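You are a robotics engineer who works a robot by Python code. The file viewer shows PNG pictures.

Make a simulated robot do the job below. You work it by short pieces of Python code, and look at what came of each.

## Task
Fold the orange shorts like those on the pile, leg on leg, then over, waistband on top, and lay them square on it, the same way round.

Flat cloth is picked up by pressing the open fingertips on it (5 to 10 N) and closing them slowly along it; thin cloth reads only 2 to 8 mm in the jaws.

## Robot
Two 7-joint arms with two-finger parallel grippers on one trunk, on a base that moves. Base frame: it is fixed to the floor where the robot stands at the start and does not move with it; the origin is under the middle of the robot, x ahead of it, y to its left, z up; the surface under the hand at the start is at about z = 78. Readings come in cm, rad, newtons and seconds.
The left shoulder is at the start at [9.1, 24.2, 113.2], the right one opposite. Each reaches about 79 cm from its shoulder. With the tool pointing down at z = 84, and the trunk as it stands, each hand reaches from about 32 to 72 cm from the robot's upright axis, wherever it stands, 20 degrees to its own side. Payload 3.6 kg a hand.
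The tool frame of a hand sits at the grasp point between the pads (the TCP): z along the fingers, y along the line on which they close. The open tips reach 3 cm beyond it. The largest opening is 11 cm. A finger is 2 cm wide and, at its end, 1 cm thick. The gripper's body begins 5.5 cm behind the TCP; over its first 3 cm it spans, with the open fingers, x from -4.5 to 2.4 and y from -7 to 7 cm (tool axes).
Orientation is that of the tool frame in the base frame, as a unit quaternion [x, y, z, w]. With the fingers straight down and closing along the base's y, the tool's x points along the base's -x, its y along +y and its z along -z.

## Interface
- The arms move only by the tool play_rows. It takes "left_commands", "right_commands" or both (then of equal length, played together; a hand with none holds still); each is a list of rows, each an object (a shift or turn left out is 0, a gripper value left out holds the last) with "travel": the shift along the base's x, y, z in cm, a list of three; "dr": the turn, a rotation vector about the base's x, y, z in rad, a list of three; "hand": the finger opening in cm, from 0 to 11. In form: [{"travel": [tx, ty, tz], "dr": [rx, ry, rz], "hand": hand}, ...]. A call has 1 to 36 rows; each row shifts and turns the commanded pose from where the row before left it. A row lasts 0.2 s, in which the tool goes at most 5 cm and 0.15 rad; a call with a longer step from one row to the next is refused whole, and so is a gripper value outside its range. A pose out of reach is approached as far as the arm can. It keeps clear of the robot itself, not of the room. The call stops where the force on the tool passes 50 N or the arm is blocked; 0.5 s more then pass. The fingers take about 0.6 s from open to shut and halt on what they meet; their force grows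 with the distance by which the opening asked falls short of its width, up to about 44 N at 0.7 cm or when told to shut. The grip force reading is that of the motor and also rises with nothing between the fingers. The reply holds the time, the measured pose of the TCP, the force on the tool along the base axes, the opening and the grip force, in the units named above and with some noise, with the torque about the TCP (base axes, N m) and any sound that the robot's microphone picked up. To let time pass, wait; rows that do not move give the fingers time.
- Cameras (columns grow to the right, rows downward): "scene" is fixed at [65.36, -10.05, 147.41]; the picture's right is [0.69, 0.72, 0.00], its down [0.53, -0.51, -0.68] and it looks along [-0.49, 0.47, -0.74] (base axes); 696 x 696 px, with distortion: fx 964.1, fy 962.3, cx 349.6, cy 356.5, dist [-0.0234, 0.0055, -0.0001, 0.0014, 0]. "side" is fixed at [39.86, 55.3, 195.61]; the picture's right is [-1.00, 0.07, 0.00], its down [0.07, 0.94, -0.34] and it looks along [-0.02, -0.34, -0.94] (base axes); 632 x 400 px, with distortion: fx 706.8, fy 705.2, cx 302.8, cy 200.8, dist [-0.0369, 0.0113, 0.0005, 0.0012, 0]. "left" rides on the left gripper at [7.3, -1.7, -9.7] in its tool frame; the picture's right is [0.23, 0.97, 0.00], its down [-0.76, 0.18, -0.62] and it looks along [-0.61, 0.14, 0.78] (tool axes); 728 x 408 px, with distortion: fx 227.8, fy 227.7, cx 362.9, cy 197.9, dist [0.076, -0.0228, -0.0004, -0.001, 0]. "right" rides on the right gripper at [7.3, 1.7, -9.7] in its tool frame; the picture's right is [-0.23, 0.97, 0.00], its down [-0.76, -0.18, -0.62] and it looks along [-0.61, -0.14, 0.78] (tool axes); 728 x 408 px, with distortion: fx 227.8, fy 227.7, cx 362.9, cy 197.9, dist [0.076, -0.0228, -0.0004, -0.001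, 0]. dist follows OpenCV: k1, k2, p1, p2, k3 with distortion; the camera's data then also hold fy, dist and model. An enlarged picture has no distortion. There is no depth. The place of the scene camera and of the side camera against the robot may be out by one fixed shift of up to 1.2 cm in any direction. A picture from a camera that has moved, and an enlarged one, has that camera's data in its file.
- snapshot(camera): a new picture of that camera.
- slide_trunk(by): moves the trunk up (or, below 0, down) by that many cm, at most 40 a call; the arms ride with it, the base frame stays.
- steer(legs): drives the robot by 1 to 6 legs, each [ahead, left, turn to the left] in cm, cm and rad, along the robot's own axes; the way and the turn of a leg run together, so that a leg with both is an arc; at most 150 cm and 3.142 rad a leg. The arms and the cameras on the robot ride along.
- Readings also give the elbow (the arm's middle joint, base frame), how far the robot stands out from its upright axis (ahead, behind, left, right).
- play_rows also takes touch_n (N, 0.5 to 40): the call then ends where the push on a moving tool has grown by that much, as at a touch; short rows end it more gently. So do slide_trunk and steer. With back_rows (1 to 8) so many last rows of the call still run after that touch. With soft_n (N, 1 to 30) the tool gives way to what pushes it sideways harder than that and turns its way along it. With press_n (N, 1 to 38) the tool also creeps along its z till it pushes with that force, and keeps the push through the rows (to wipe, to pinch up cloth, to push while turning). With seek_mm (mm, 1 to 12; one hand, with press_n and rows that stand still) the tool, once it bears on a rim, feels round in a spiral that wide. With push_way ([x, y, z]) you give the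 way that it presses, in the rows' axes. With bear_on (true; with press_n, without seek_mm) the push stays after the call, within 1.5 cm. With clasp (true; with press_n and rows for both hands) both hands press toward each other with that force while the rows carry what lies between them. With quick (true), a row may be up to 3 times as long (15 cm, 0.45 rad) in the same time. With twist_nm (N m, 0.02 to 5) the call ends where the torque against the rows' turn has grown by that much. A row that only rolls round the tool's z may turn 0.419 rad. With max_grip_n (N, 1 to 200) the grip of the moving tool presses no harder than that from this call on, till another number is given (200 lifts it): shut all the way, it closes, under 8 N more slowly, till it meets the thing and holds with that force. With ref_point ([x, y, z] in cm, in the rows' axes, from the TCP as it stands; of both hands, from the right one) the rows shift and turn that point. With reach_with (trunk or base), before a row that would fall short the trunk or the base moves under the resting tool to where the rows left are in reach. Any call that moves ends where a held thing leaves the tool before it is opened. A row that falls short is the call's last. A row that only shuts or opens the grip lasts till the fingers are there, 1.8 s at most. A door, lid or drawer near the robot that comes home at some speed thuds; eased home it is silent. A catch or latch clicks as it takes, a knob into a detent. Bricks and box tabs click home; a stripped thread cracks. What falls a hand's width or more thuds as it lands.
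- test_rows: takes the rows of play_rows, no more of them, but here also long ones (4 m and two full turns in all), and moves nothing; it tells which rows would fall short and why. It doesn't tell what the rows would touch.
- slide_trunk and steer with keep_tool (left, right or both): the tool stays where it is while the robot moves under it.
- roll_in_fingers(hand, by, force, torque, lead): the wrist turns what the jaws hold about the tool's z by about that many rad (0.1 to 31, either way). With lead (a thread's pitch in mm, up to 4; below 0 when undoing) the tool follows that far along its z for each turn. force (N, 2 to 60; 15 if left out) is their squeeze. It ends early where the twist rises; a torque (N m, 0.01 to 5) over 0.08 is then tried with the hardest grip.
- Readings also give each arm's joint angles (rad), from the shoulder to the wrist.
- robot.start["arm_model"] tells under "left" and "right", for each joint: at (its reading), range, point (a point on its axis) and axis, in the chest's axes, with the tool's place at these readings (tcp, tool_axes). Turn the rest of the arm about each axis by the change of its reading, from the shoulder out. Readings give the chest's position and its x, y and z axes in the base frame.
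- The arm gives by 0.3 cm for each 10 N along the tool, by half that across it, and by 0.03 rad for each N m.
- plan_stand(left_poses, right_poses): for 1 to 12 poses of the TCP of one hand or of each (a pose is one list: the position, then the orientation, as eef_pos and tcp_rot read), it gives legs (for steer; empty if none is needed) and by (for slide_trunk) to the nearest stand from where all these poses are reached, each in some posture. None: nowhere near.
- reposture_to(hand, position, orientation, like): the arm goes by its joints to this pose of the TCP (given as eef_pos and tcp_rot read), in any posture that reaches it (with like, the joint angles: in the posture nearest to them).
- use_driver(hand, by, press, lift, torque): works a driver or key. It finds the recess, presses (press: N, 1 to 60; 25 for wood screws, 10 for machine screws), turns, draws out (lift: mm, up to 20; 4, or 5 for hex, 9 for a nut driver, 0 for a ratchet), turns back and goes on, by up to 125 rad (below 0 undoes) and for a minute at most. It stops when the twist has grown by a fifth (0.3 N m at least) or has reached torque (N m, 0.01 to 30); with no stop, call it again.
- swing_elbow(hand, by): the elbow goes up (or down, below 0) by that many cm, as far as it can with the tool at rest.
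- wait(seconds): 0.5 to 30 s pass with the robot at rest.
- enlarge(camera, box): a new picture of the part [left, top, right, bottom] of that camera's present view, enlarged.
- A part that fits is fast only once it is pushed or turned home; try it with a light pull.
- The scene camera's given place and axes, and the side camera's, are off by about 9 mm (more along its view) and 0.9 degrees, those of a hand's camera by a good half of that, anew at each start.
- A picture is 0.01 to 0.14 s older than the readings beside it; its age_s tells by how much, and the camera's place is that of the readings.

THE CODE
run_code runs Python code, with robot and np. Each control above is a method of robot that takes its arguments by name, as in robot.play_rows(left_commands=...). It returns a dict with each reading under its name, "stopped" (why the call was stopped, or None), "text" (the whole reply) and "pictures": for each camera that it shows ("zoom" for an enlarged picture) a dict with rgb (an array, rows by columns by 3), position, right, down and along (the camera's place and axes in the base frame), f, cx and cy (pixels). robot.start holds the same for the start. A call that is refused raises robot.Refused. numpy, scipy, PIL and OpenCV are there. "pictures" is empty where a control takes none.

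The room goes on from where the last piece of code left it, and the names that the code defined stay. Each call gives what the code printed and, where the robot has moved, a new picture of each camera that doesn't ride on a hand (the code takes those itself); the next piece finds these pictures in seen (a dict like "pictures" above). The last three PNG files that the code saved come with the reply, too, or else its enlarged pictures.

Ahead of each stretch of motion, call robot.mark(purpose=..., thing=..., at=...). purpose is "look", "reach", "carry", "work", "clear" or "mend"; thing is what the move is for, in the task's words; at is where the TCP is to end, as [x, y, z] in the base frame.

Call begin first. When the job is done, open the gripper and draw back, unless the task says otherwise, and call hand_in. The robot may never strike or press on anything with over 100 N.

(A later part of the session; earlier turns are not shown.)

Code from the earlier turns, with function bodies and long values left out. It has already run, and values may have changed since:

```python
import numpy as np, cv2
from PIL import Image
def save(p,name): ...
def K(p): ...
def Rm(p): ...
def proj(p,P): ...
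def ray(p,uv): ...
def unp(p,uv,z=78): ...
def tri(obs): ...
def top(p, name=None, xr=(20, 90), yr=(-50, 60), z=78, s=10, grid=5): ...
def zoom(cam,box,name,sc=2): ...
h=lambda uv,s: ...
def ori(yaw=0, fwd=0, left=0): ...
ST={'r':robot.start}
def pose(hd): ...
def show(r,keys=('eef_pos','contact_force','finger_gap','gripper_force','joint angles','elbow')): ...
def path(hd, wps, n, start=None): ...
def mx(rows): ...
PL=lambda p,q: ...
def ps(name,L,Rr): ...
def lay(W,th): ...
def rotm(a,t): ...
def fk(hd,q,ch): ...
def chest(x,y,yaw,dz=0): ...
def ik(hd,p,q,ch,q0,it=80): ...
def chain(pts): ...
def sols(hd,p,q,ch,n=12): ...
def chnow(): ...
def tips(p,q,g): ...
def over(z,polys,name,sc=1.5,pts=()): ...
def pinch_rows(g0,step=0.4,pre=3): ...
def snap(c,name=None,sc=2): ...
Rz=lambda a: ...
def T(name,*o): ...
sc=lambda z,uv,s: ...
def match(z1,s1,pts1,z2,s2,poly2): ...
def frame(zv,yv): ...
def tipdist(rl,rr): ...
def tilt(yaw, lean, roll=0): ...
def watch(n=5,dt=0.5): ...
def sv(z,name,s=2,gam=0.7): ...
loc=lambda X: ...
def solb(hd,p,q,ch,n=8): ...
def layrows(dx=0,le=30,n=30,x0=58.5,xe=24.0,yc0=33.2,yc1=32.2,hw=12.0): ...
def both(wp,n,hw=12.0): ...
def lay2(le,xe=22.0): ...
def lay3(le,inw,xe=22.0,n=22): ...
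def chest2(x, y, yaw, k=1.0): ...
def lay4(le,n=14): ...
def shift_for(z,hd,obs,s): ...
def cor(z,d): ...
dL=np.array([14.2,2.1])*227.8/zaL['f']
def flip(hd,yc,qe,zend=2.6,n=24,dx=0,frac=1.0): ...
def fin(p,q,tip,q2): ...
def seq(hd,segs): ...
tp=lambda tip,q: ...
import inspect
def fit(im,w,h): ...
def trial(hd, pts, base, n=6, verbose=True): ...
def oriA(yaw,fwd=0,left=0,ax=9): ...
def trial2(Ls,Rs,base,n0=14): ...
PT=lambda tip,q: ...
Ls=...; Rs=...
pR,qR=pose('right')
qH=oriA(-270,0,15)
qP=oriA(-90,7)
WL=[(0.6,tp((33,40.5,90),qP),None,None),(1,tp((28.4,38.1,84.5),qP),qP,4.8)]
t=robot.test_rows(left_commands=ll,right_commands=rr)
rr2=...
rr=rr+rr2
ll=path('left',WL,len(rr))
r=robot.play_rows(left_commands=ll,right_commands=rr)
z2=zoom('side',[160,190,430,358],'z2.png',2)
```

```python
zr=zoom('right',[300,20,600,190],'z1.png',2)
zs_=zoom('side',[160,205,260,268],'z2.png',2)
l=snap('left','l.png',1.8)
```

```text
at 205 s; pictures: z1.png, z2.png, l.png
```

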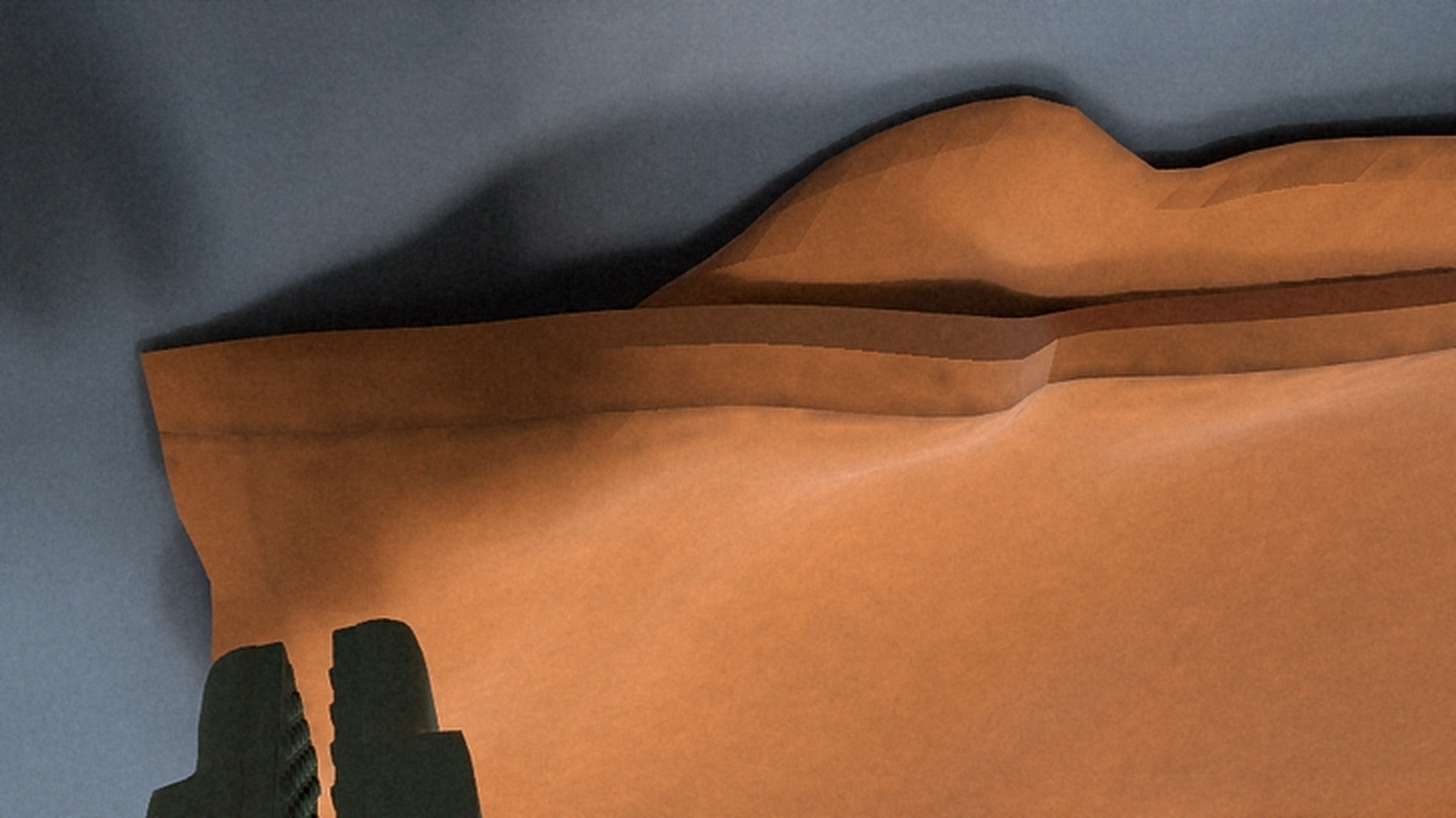

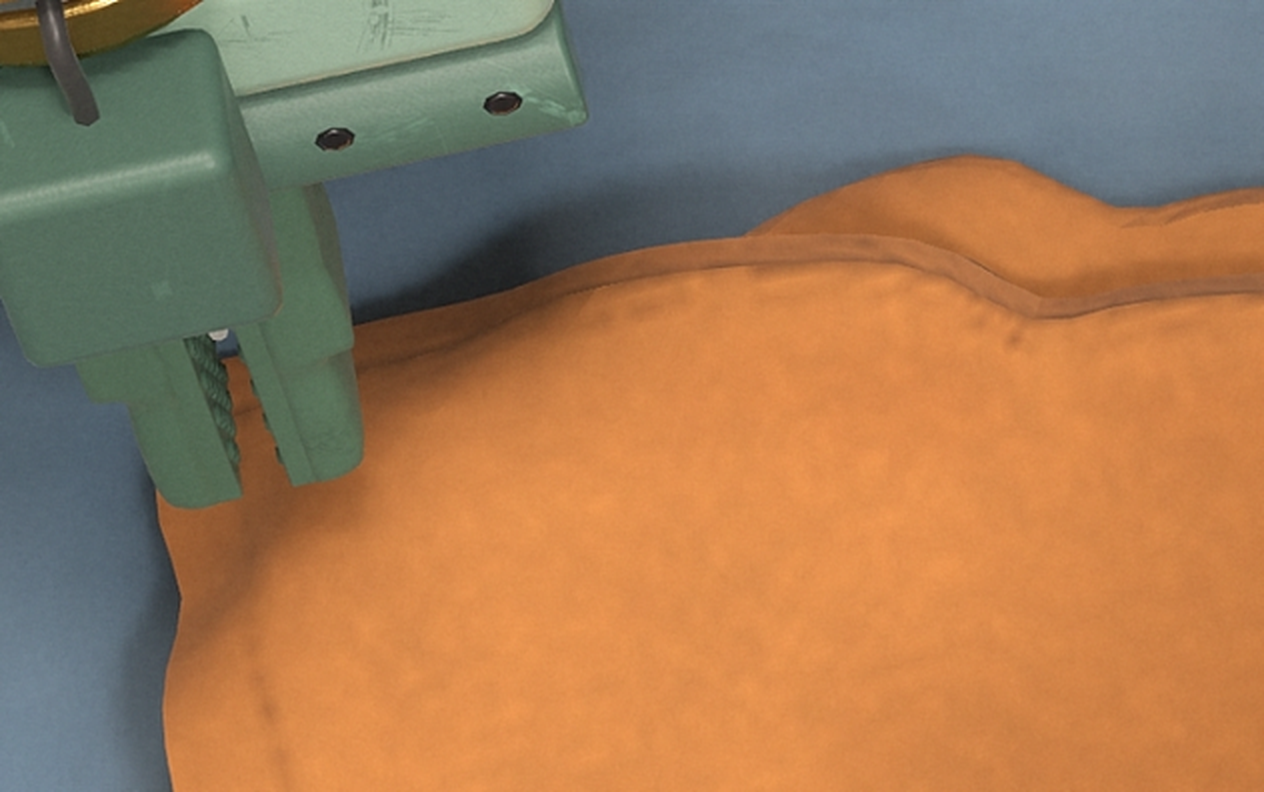

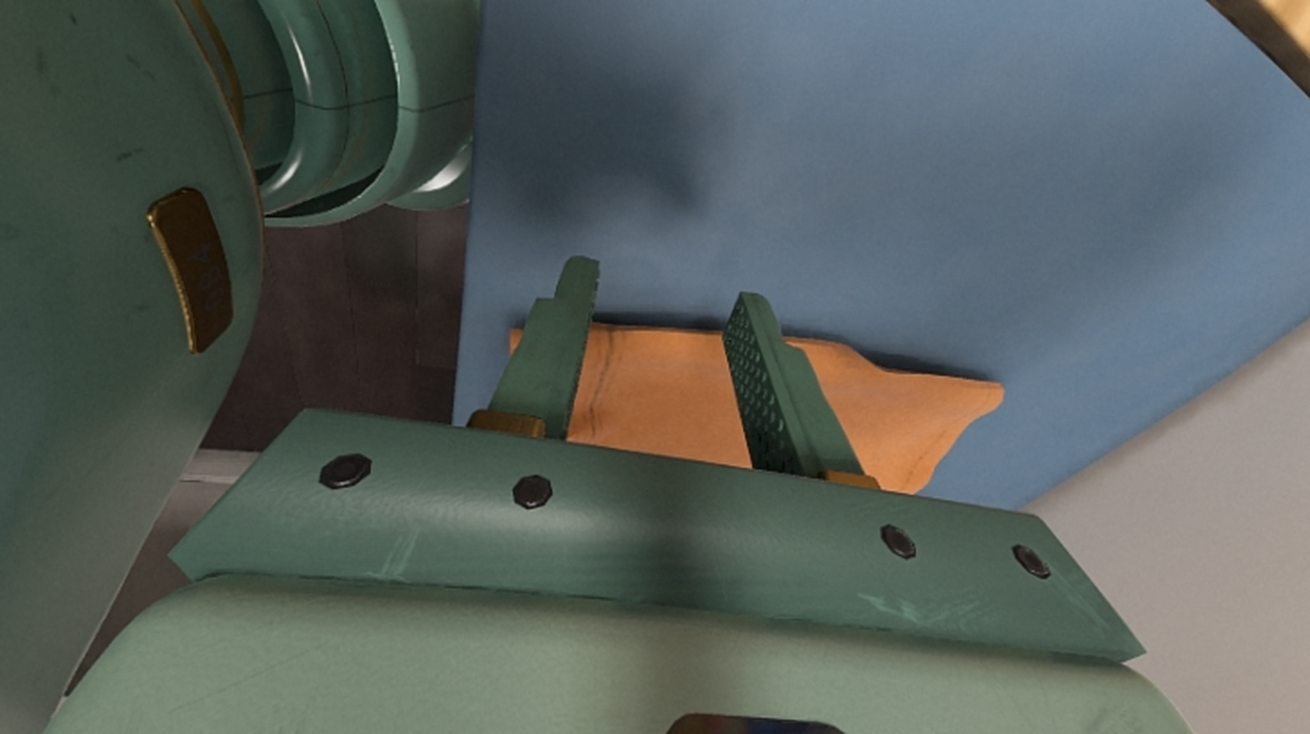

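```python
r=robot.steer(legs=[[-1.9,-12.4,0]],keep_tool='right'); show(r)
l=snap('left','l.png',1.8)
z1=zoom('scene',[220,320,460,560],'z1.png',1.5)
pL,qL=pose('left'); print(tips(pL,qL,4.7))
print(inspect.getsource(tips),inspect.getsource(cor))
```

```text
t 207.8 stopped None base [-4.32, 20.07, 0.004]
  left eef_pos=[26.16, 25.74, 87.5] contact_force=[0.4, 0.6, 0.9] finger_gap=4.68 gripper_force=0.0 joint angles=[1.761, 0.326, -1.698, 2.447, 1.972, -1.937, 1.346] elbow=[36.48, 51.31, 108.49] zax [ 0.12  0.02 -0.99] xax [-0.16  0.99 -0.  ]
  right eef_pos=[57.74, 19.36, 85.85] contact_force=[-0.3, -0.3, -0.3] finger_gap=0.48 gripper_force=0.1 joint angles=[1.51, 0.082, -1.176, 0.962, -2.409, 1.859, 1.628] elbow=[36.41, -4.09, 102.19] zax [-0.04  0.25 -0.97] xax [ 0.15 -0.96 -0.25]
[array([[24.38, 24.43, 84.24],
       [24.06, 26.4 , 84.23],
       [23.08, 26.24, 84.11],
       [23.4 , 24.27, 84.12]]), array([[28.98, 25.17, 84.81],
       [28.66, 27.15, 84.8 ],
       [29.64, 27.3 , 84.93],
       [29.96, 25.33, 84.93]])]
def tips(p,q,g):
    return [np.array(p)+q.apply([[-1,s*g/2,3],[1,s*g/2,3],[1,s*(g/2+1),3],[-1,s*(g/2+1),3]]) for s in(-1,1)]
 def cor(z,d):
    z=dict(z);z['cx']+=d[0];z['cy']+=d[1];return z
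at 208 s; pictures: scene, side, l.png, z1.png
```

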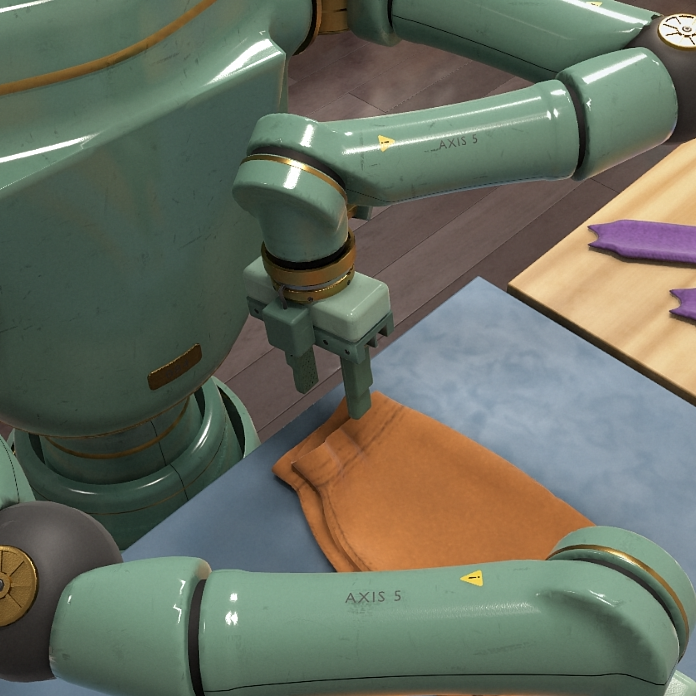

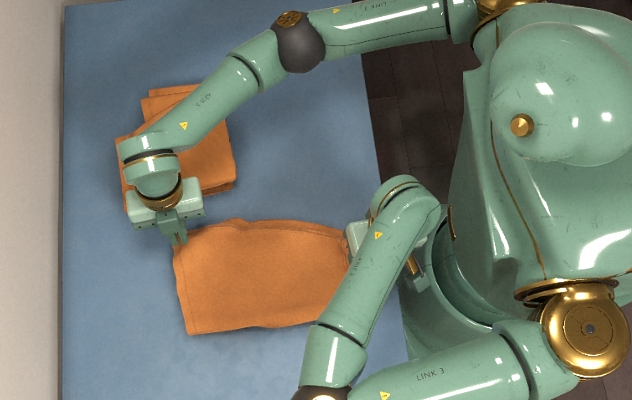

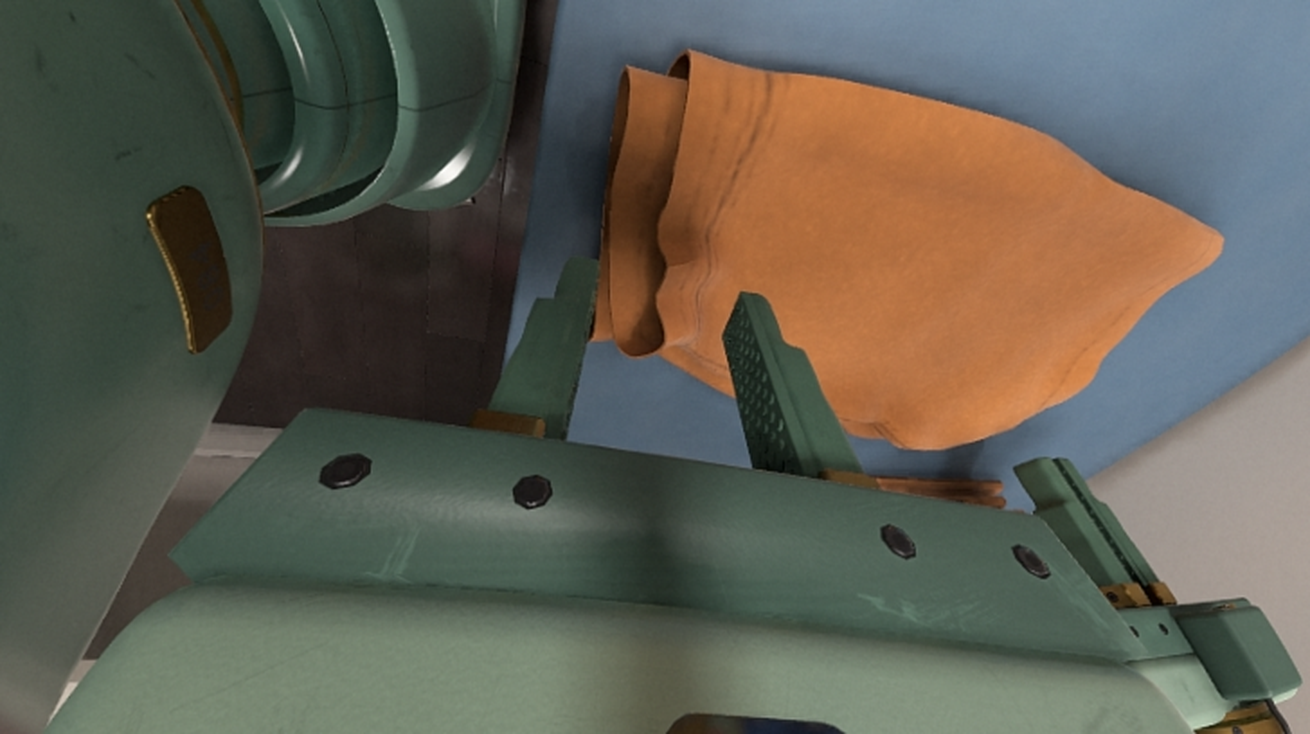

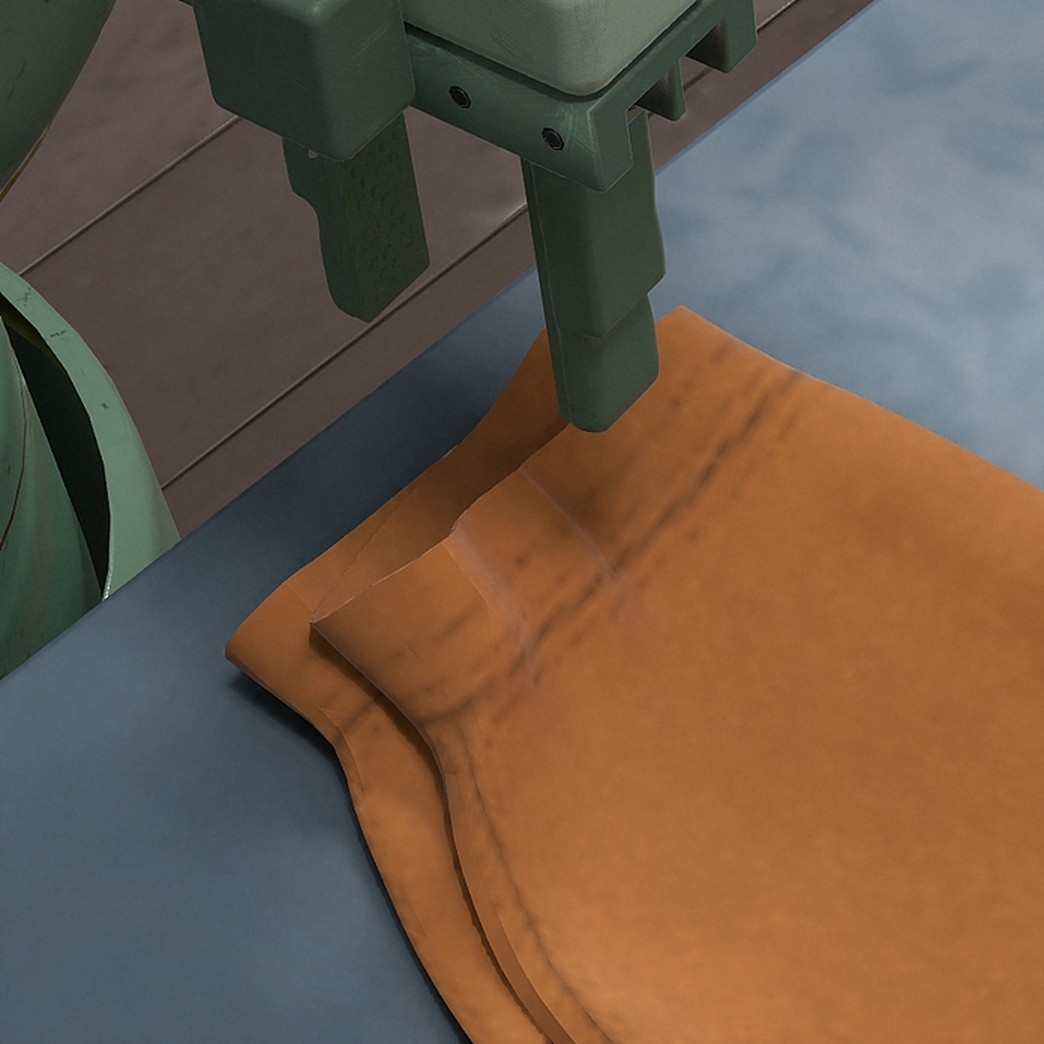

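```python
lc=cor(l,dL)
qP=oriA(-90,6)
tip=np.array([26.55,26.3,78.0]); pP=tp(tip,qP)
over(lc,[(t_,(0,255,0)) for t_ in tips(pP,qP,4.7)]+[(t_,(255,255,0)) for t_ in tips(pL,qL,4.68)],'l.png',sc=2)
im=top(lc,None,xr=(20,36),yr=(17,36),z=78.2,s=45,grid=1)
for t_ in tips(pP,qP,4.7):
    cv2.polylines(im,[np.round(np.c_[(36-t_[:,1])*45,(36-t_[:,0])*45]).astype(np.int32)],True,(0,255,0),1)
Image.fromarray(im).save('t1.png')
```

```text
at 208 s; pictures: l.png, t1.png
```

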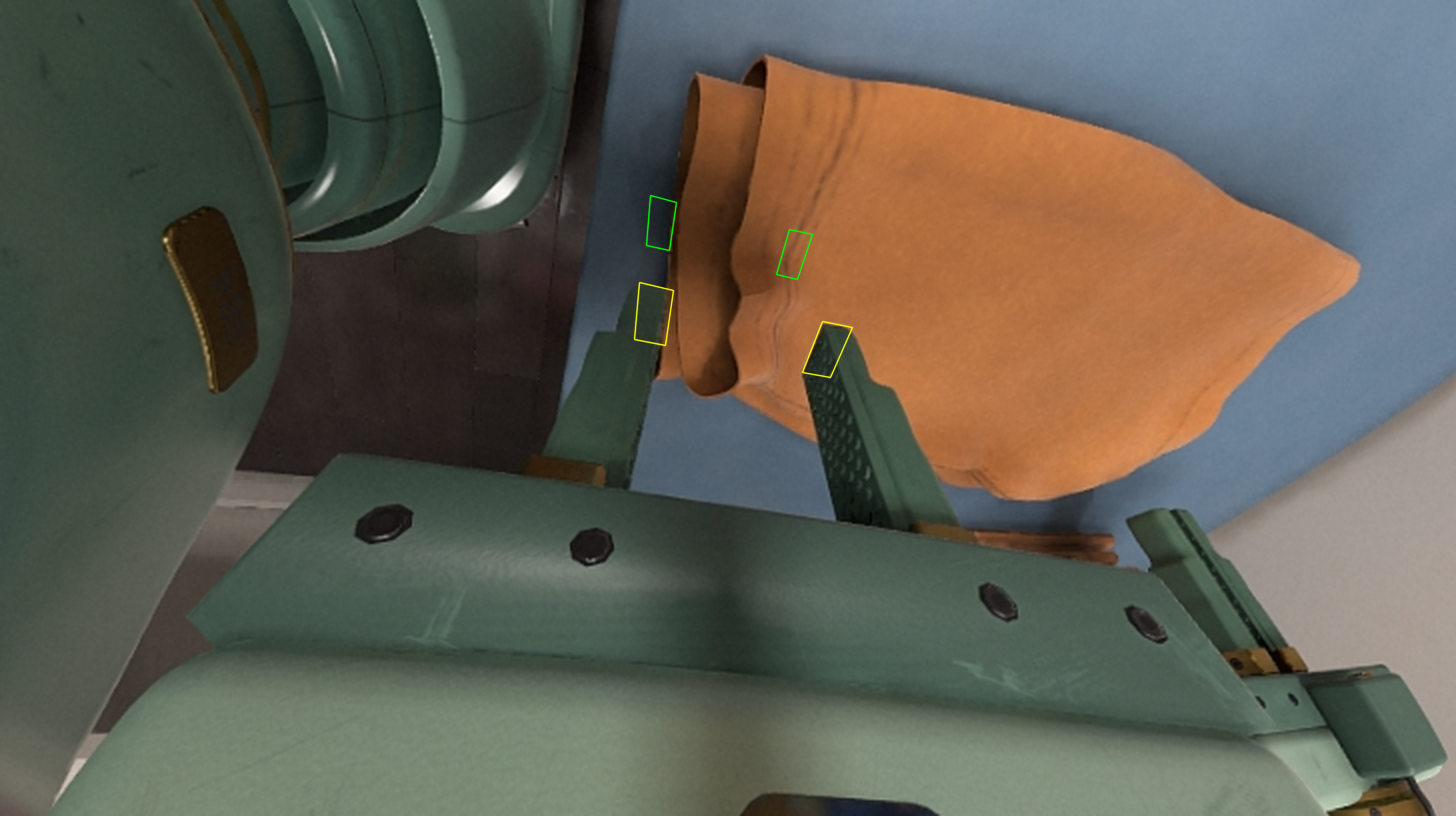

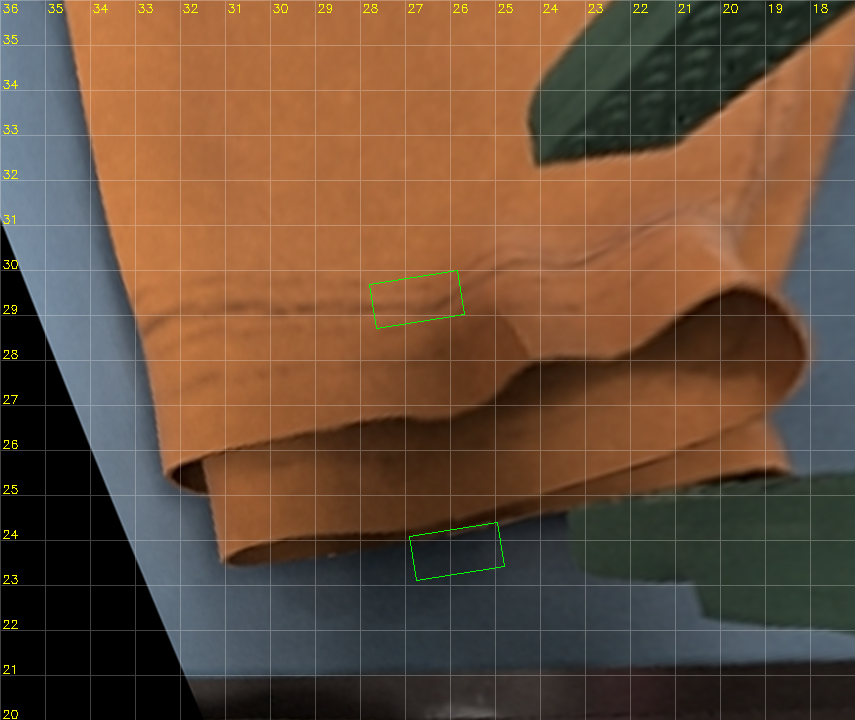

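```python
tip=np.array([26.0,26.1,79.3]); pP=tp(tip,qP)
ll=path('left',[(1,pP,qP,5.0)],5)
t=robot.test_rows(left_commands=ll); print(mx(ll),t['text'][:300])
if 'every row' in t['text']:
    r=robot.play_rows(left_commands=ll); show(r)
l=snap('left'); lc=cor(l,dL); pL,qL=pose('left')
over(lc,[(t_,(0,255,0)) for t_ in tips(pL-[0,0,1.3],qL,ST['r']['left_finger_gap'])],'l.png',sc=2)
z1=zoom('scene',[240,340,440,540],'z1.png',1.5)
```

```text
(np.float64(1.3), np.float64(0.004)) every row is in reach
t 209.1 stopped None base [-4.32, 20.08, 0.004]
  left eef_pos=[25.62, 26.07, 82.24] contact_force=[0.3, 0.6, 0.9] finger_gap=4.98 gripper_force=0.1 joint angles=[1.616, 0.34, -1.803, 2.414, 1.773, -1.923, 1.316] elbow=[35.8, 51.9, 103.9] zax [ 0.11  0.02 -0.99] xax [-0.16  0.99  0.  ]
  right eef_pos=[57.74, 19.31, 85.85] contact_force=[-0.2, -0.1, 0.0] finger_gap=0.48 gripper_force=0.0 joint angles=[1.508, 0.082, -1.176, 0.963, -2.409, 1.859, 1.628] elbow=[36.41, -4.09, 102.1] zax [-0.04  0.25 -0.97] xax [ 0.15 -0.96 -0.25]
at 209 s; pictures: scene, side, l.png, z1.png
```

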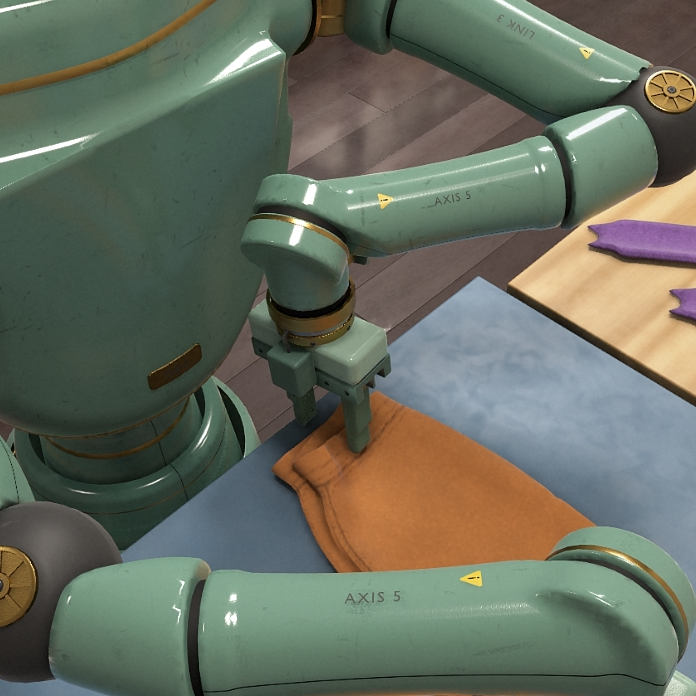

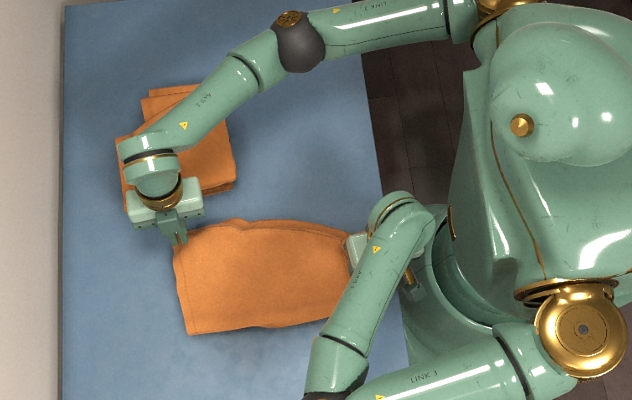

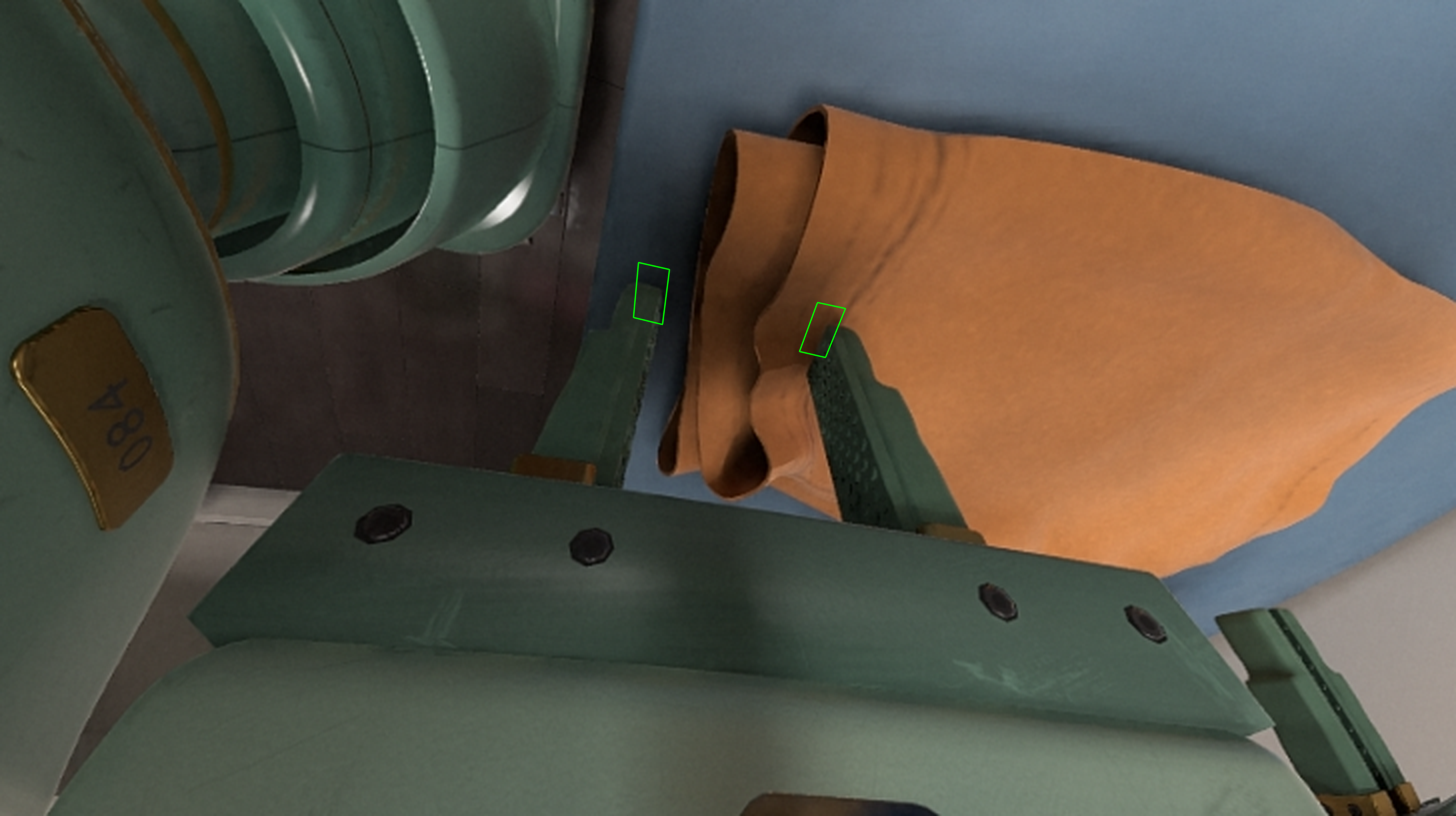

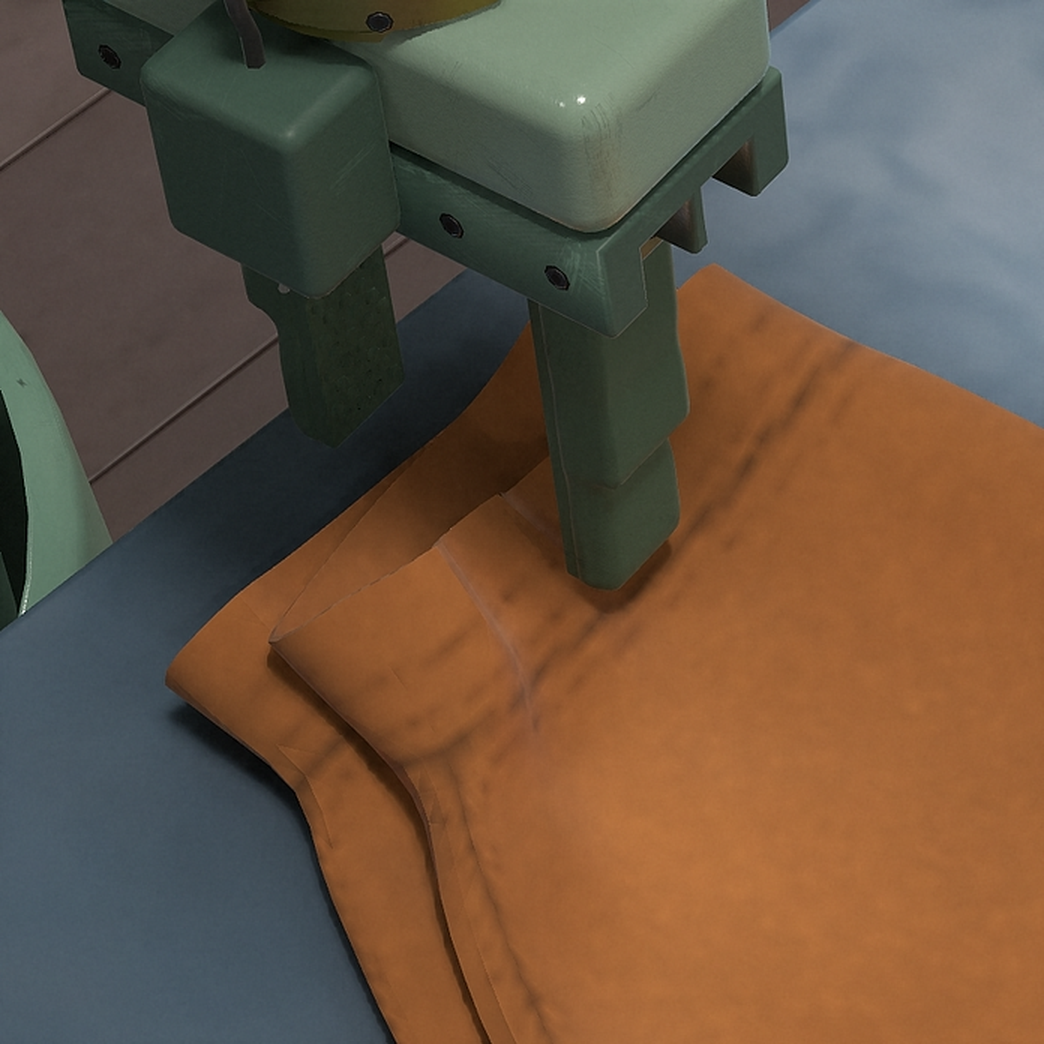

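```python
uA=np.array([np.cos(np.radians(9)),np.sin(np.radians(9)),0]); vA=np.array([-uA[1],uA[0],0])
def pinch_in(g0,d,step=0.4,pre=6,gend=0.4):
    rows=pinch_rows(g0,step,pre); out=[];g=g0
    for x in rows:
        gn=max(x['hand'],gend); out.append({'hand':x['hand'],'travel':[float(a) for a in d*(g-gn)/2]}); g=gn
    return out
robot.mark(purpose='reach',thing='orange shorts (waistband)',at=[27.9,26.4,81.0])
r=robot.play_rows(left_commands=pinch_in(5.0,uA),press_n=7); show(r)
l=snap('left','l.png',2)
z1=zoom('scene',[240,340,440,540],'z1.png',1.5)
```

```text
t 213.5 stopped None base [-4.32, 20.08, 0.004]
  left eef_pos=[28.01, 26.38, 81.3] contact_force=[-1.7, -0.6, 7.2] finger_gap=0.46 gripper_force=43.8 joint angles=[1.587, 0.394, -1.785, 2.349, 1.74, -1.892, 1.18] elbow=[35.1, 53.51, 103.21] zax [ 0.1   0.01 -0.99] xax [-0.16  0.99 -0.  ]
  right eef_pos=[57.7, 19.31, 85.88] contact_force=[-0.2, 0.0, -0.1] finger_gap=0.48 gripper_force=0.0 joint angles=[1.508, 0.082, -1.176, 0.963, -2.409, 1.859, 1.628] elbow=[36.41, -4.09, 102.1] zax [-0.04  0.25 -0.97] xax [ 0.15 -0.96 -0.25]
at 214 s; pictures: scene, side, l.png, z1.png
```

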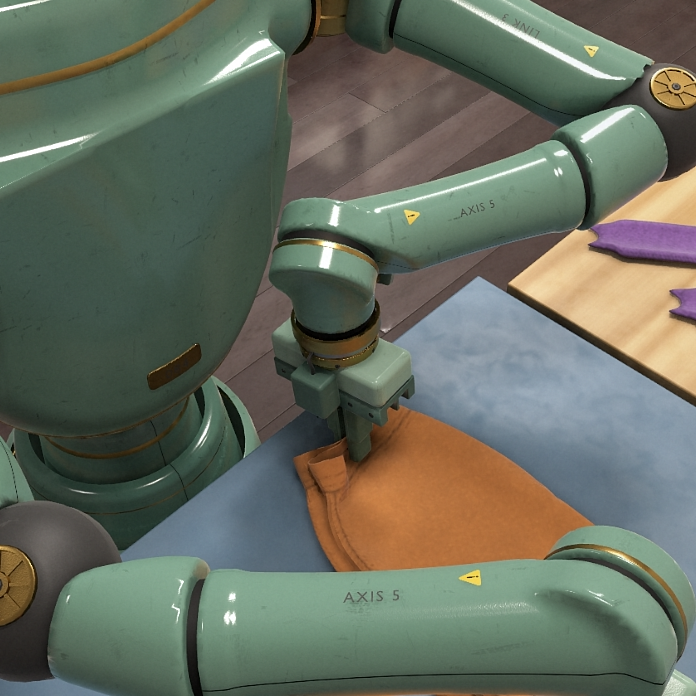

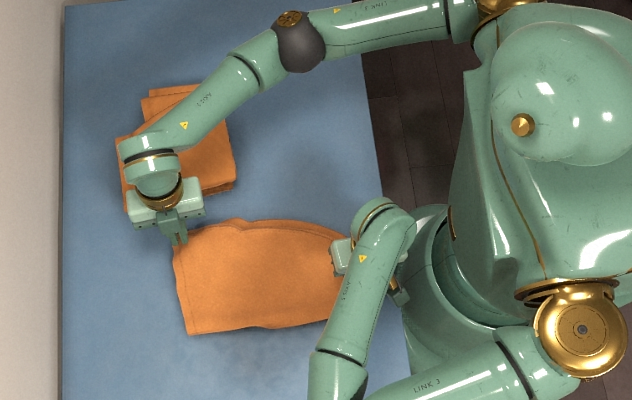

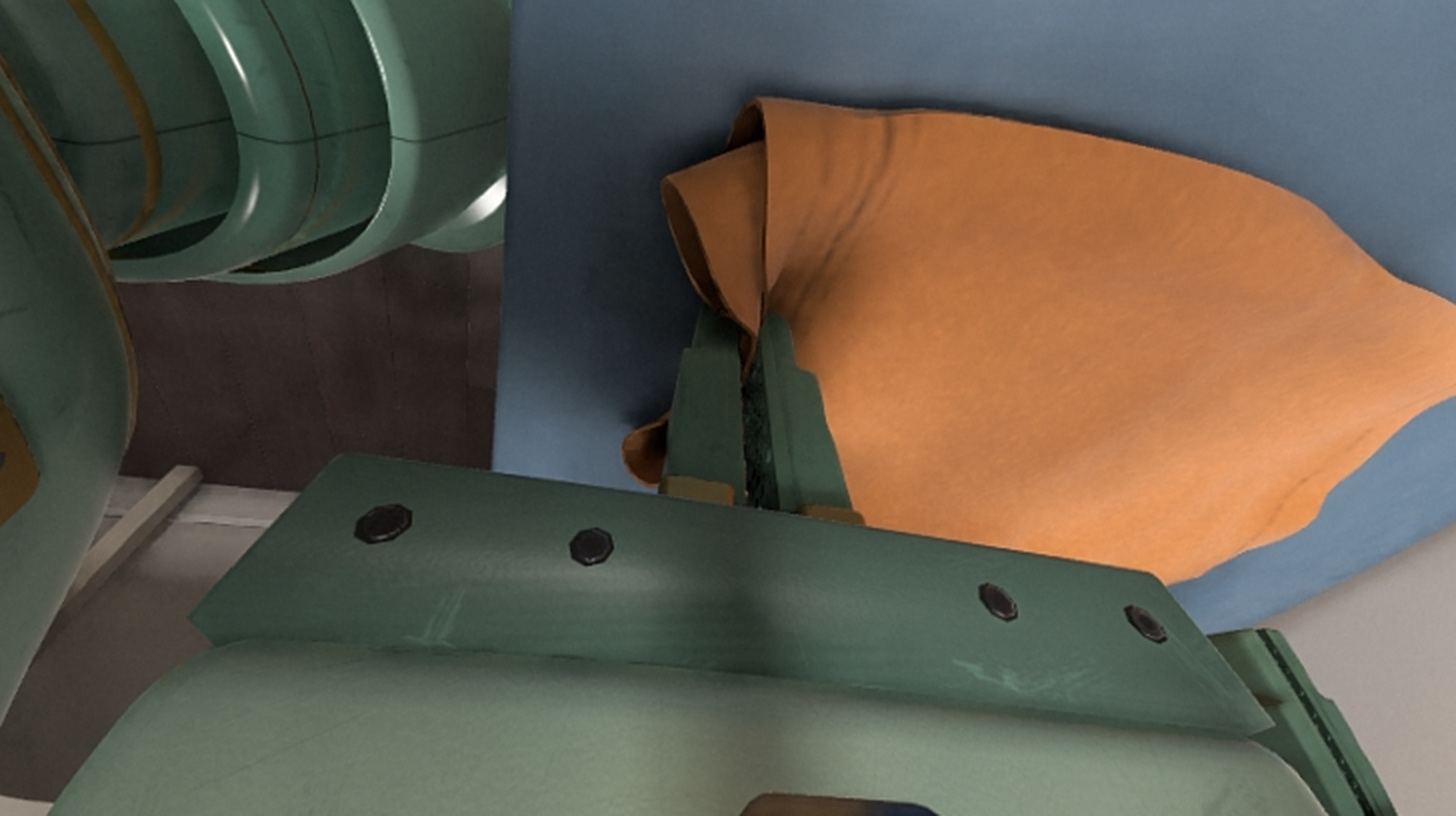

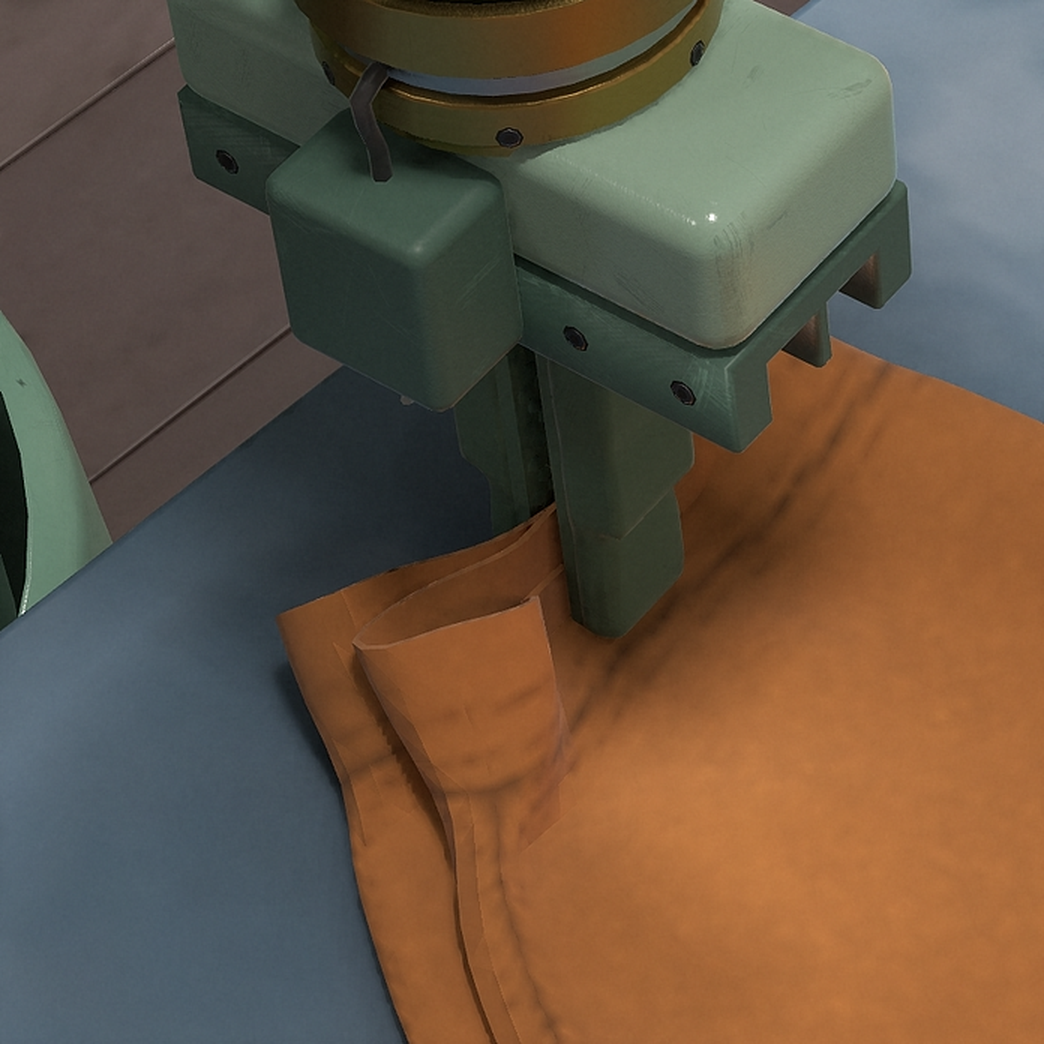

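```python
pL,qL=pose('left'); tip0=pL+qL.apply([0,0,3]); print(tip0)
def arc(th,H=13.3,U=32.0,zend=1.9):
    a=np.radians(th); return tip0+uA*(U/2)*(1-np.cos(a))+np.array([0,0,H*np.sin(a)+zend*th/180])
def W_(u,th,lean): 
    q=oriA(-90,lean); return (u,tp(arc(th),q),q,None)
ll=path('left',[W_(0.2,24,6),W_(0.42,50,3),W_(0.7,85,-8),W_(1,118,-22)],18)
t=robot.test_rows(left_commands=ll); print(mx(ll),t['text'][:300])
rr=path('right',[(1,tp((57.2,19.7,79.8),qH),qH,None)],4)
if 'every row' in t['text']:
    robot.mark(purpose='work',thing='orange shorts (hold the hem down)',at=[57.3,19.0,81.3])
    r=robot.play_rows(right_commands=rr); 
    r=robot.play_rows(right_commands=[{}]*5,press_n=4,push_way=[0,0,-1],bear_on=True); show(r,('eef_pos','contact_force'))
    robot.mark(purpose='work',thing='orange shorts (fold over, waistband on top)',at=[float(a) for a in tp(arc(180),oriA(-90,-10))])
    r=robot.play_rows(left_commands=ll); show(r)
l=snap('left','l.png',1.8); c=snap('right','c.png',1.8)
```

```text
[28.31 26.42 78.32]
(np.float64(2.65), np.float64(0.051)) every row is in reach
t 216.0 stopped None base [-4.32, 20.08, 0.004]
  left eef_pos=[28.01, 26.38, 81.3] contact_force=[-1.4, -0.7, 7.0] zax [ 0.1   0.01 -0.99] xax [-0.16  0.99 -0.  ]
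  right eef_pos=[57.25, 19.05, 81.95] contact_force=[0.3, -0.2, 0.3] zax [-0.04  0.25 -0.97] xax [ 0.15 -0.96 -0.25]
t 220.3 stopped None base [-4.32, 20.08, 0.004]
  left eef_pos=[52.69, 30.38, 93.91] contact_force=[-0.8, -0.6, 0.6] finger_gap=0.44 gripper_force=44.4 joint angles=[1.826, 0.267, -1.56, 1.042, 2.724, -2.29, 0.232] elbow=[36.89, 49.52, 110.9] zax [-0.36 -0.06 -0.93] xax [-0.15  0.99 -0.  ]
  right eef_pos=[57.34, 19.01, 81.52] contact_force=[-0.6, -0.4, 3.9] finger_gap=0.5 gripper_force=0.0 joint angles=[1.433, 0.084, -1.182, 0.948, -2.419, 1.777, 1.637] elbow=[35.72, -4.2, 99.8] zax [-0.04  0.25 -0.97] xax [ 0.15 -0.96 -0.25]
at 220 s; pictures: scene, side, l.png, c.png
```

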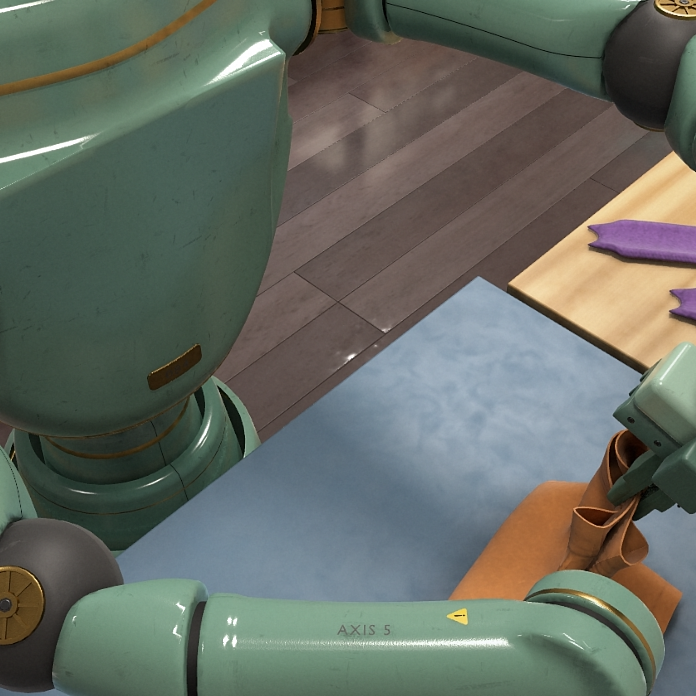

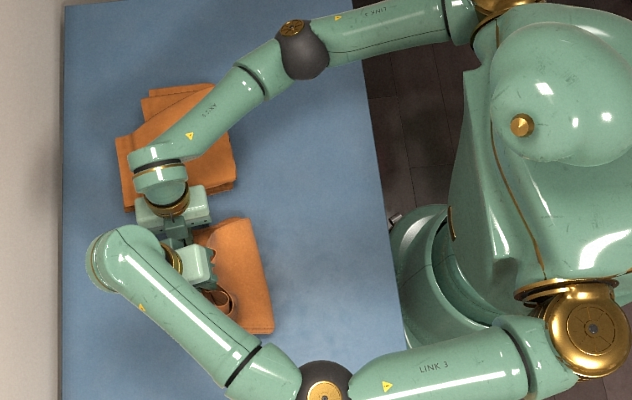

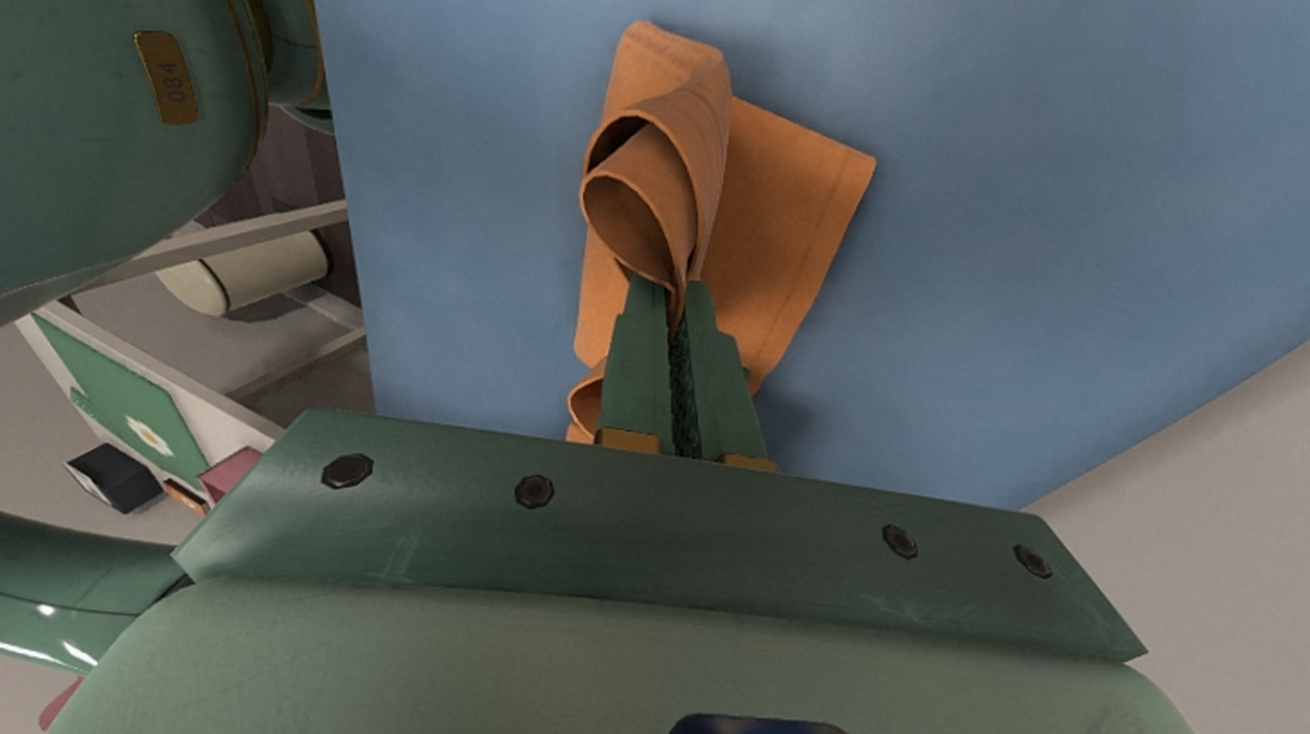

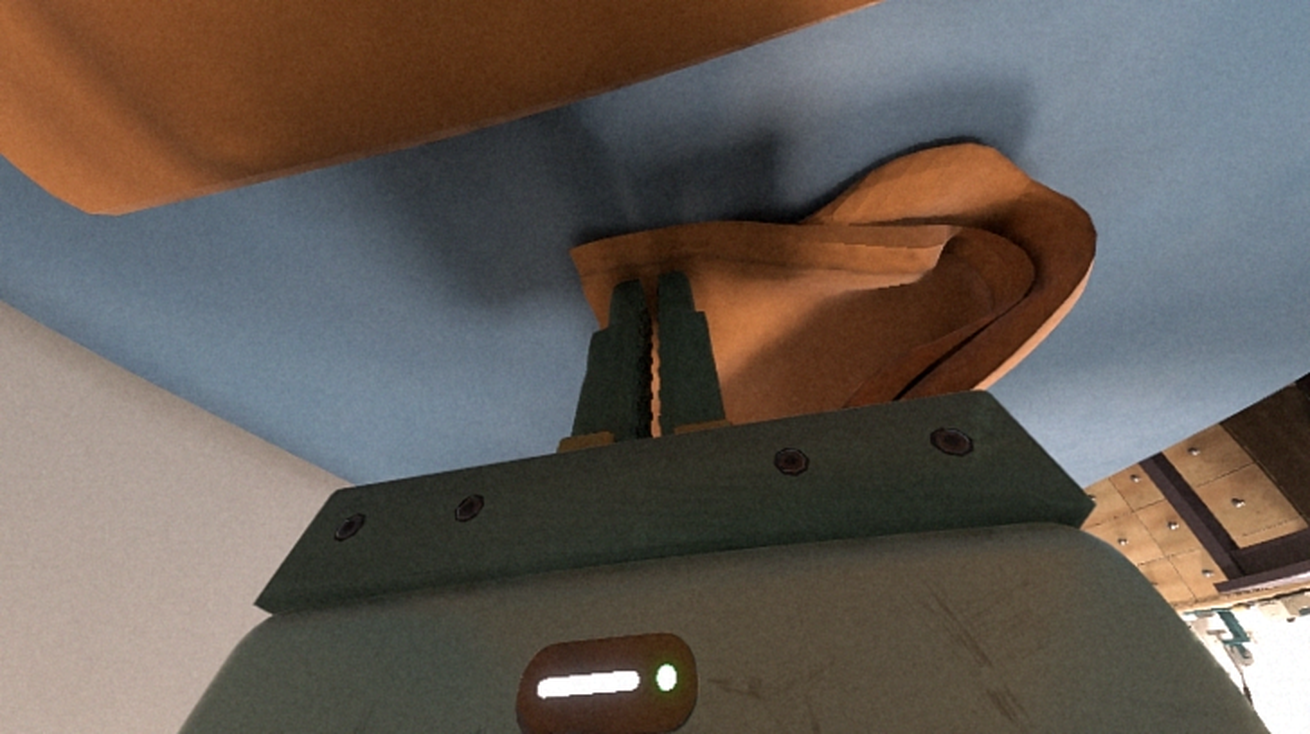

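```python
z1=zoom('scene',[496,400,696,640],'z1.png',1.5)
z2=zoom('side',[140,200,310,345],'z2.png',1.8)
top(seen['side'],'t1.png',xr=(35,72),yr=(8,44),z=79.3,s=20)
for lean in (-15,-12,-10,-8):
    qa=oriA(-90,-18); qb=oriA(-90,lean)
    E=tip0+uA*32; E[2]=80.2
    ll=path('left',[(0.45,tp(E+uA*(-1.5)+[0,0,6.8],qa),qa,None),(0.7,tp(E+uA*0.5+[0,0,3.8],qb),qb,None),(1,tp(E,qb),qb,None)],12)
    t=robot.test_rows(left_commands=ll); print(lean,mx(ll),t['text'][:200])
    if 'every row' in t['text']: break
```

```text
-15 (np.float64(1.61), np.float64(0.022)) left hand would fall short: row 6, 7 (row 6: the arm is stretched; short by 0.6 cm and 0.0 rad; the last pose is in reach with the trunk moved by -15.0 cm; with reach_with the robot looks for a place 
-12 (np.float64(1.6), np.float64(0.043)) every row is in reach
at 220 s; pictures: scene, side, z1.png, z2.png, t1.png
```

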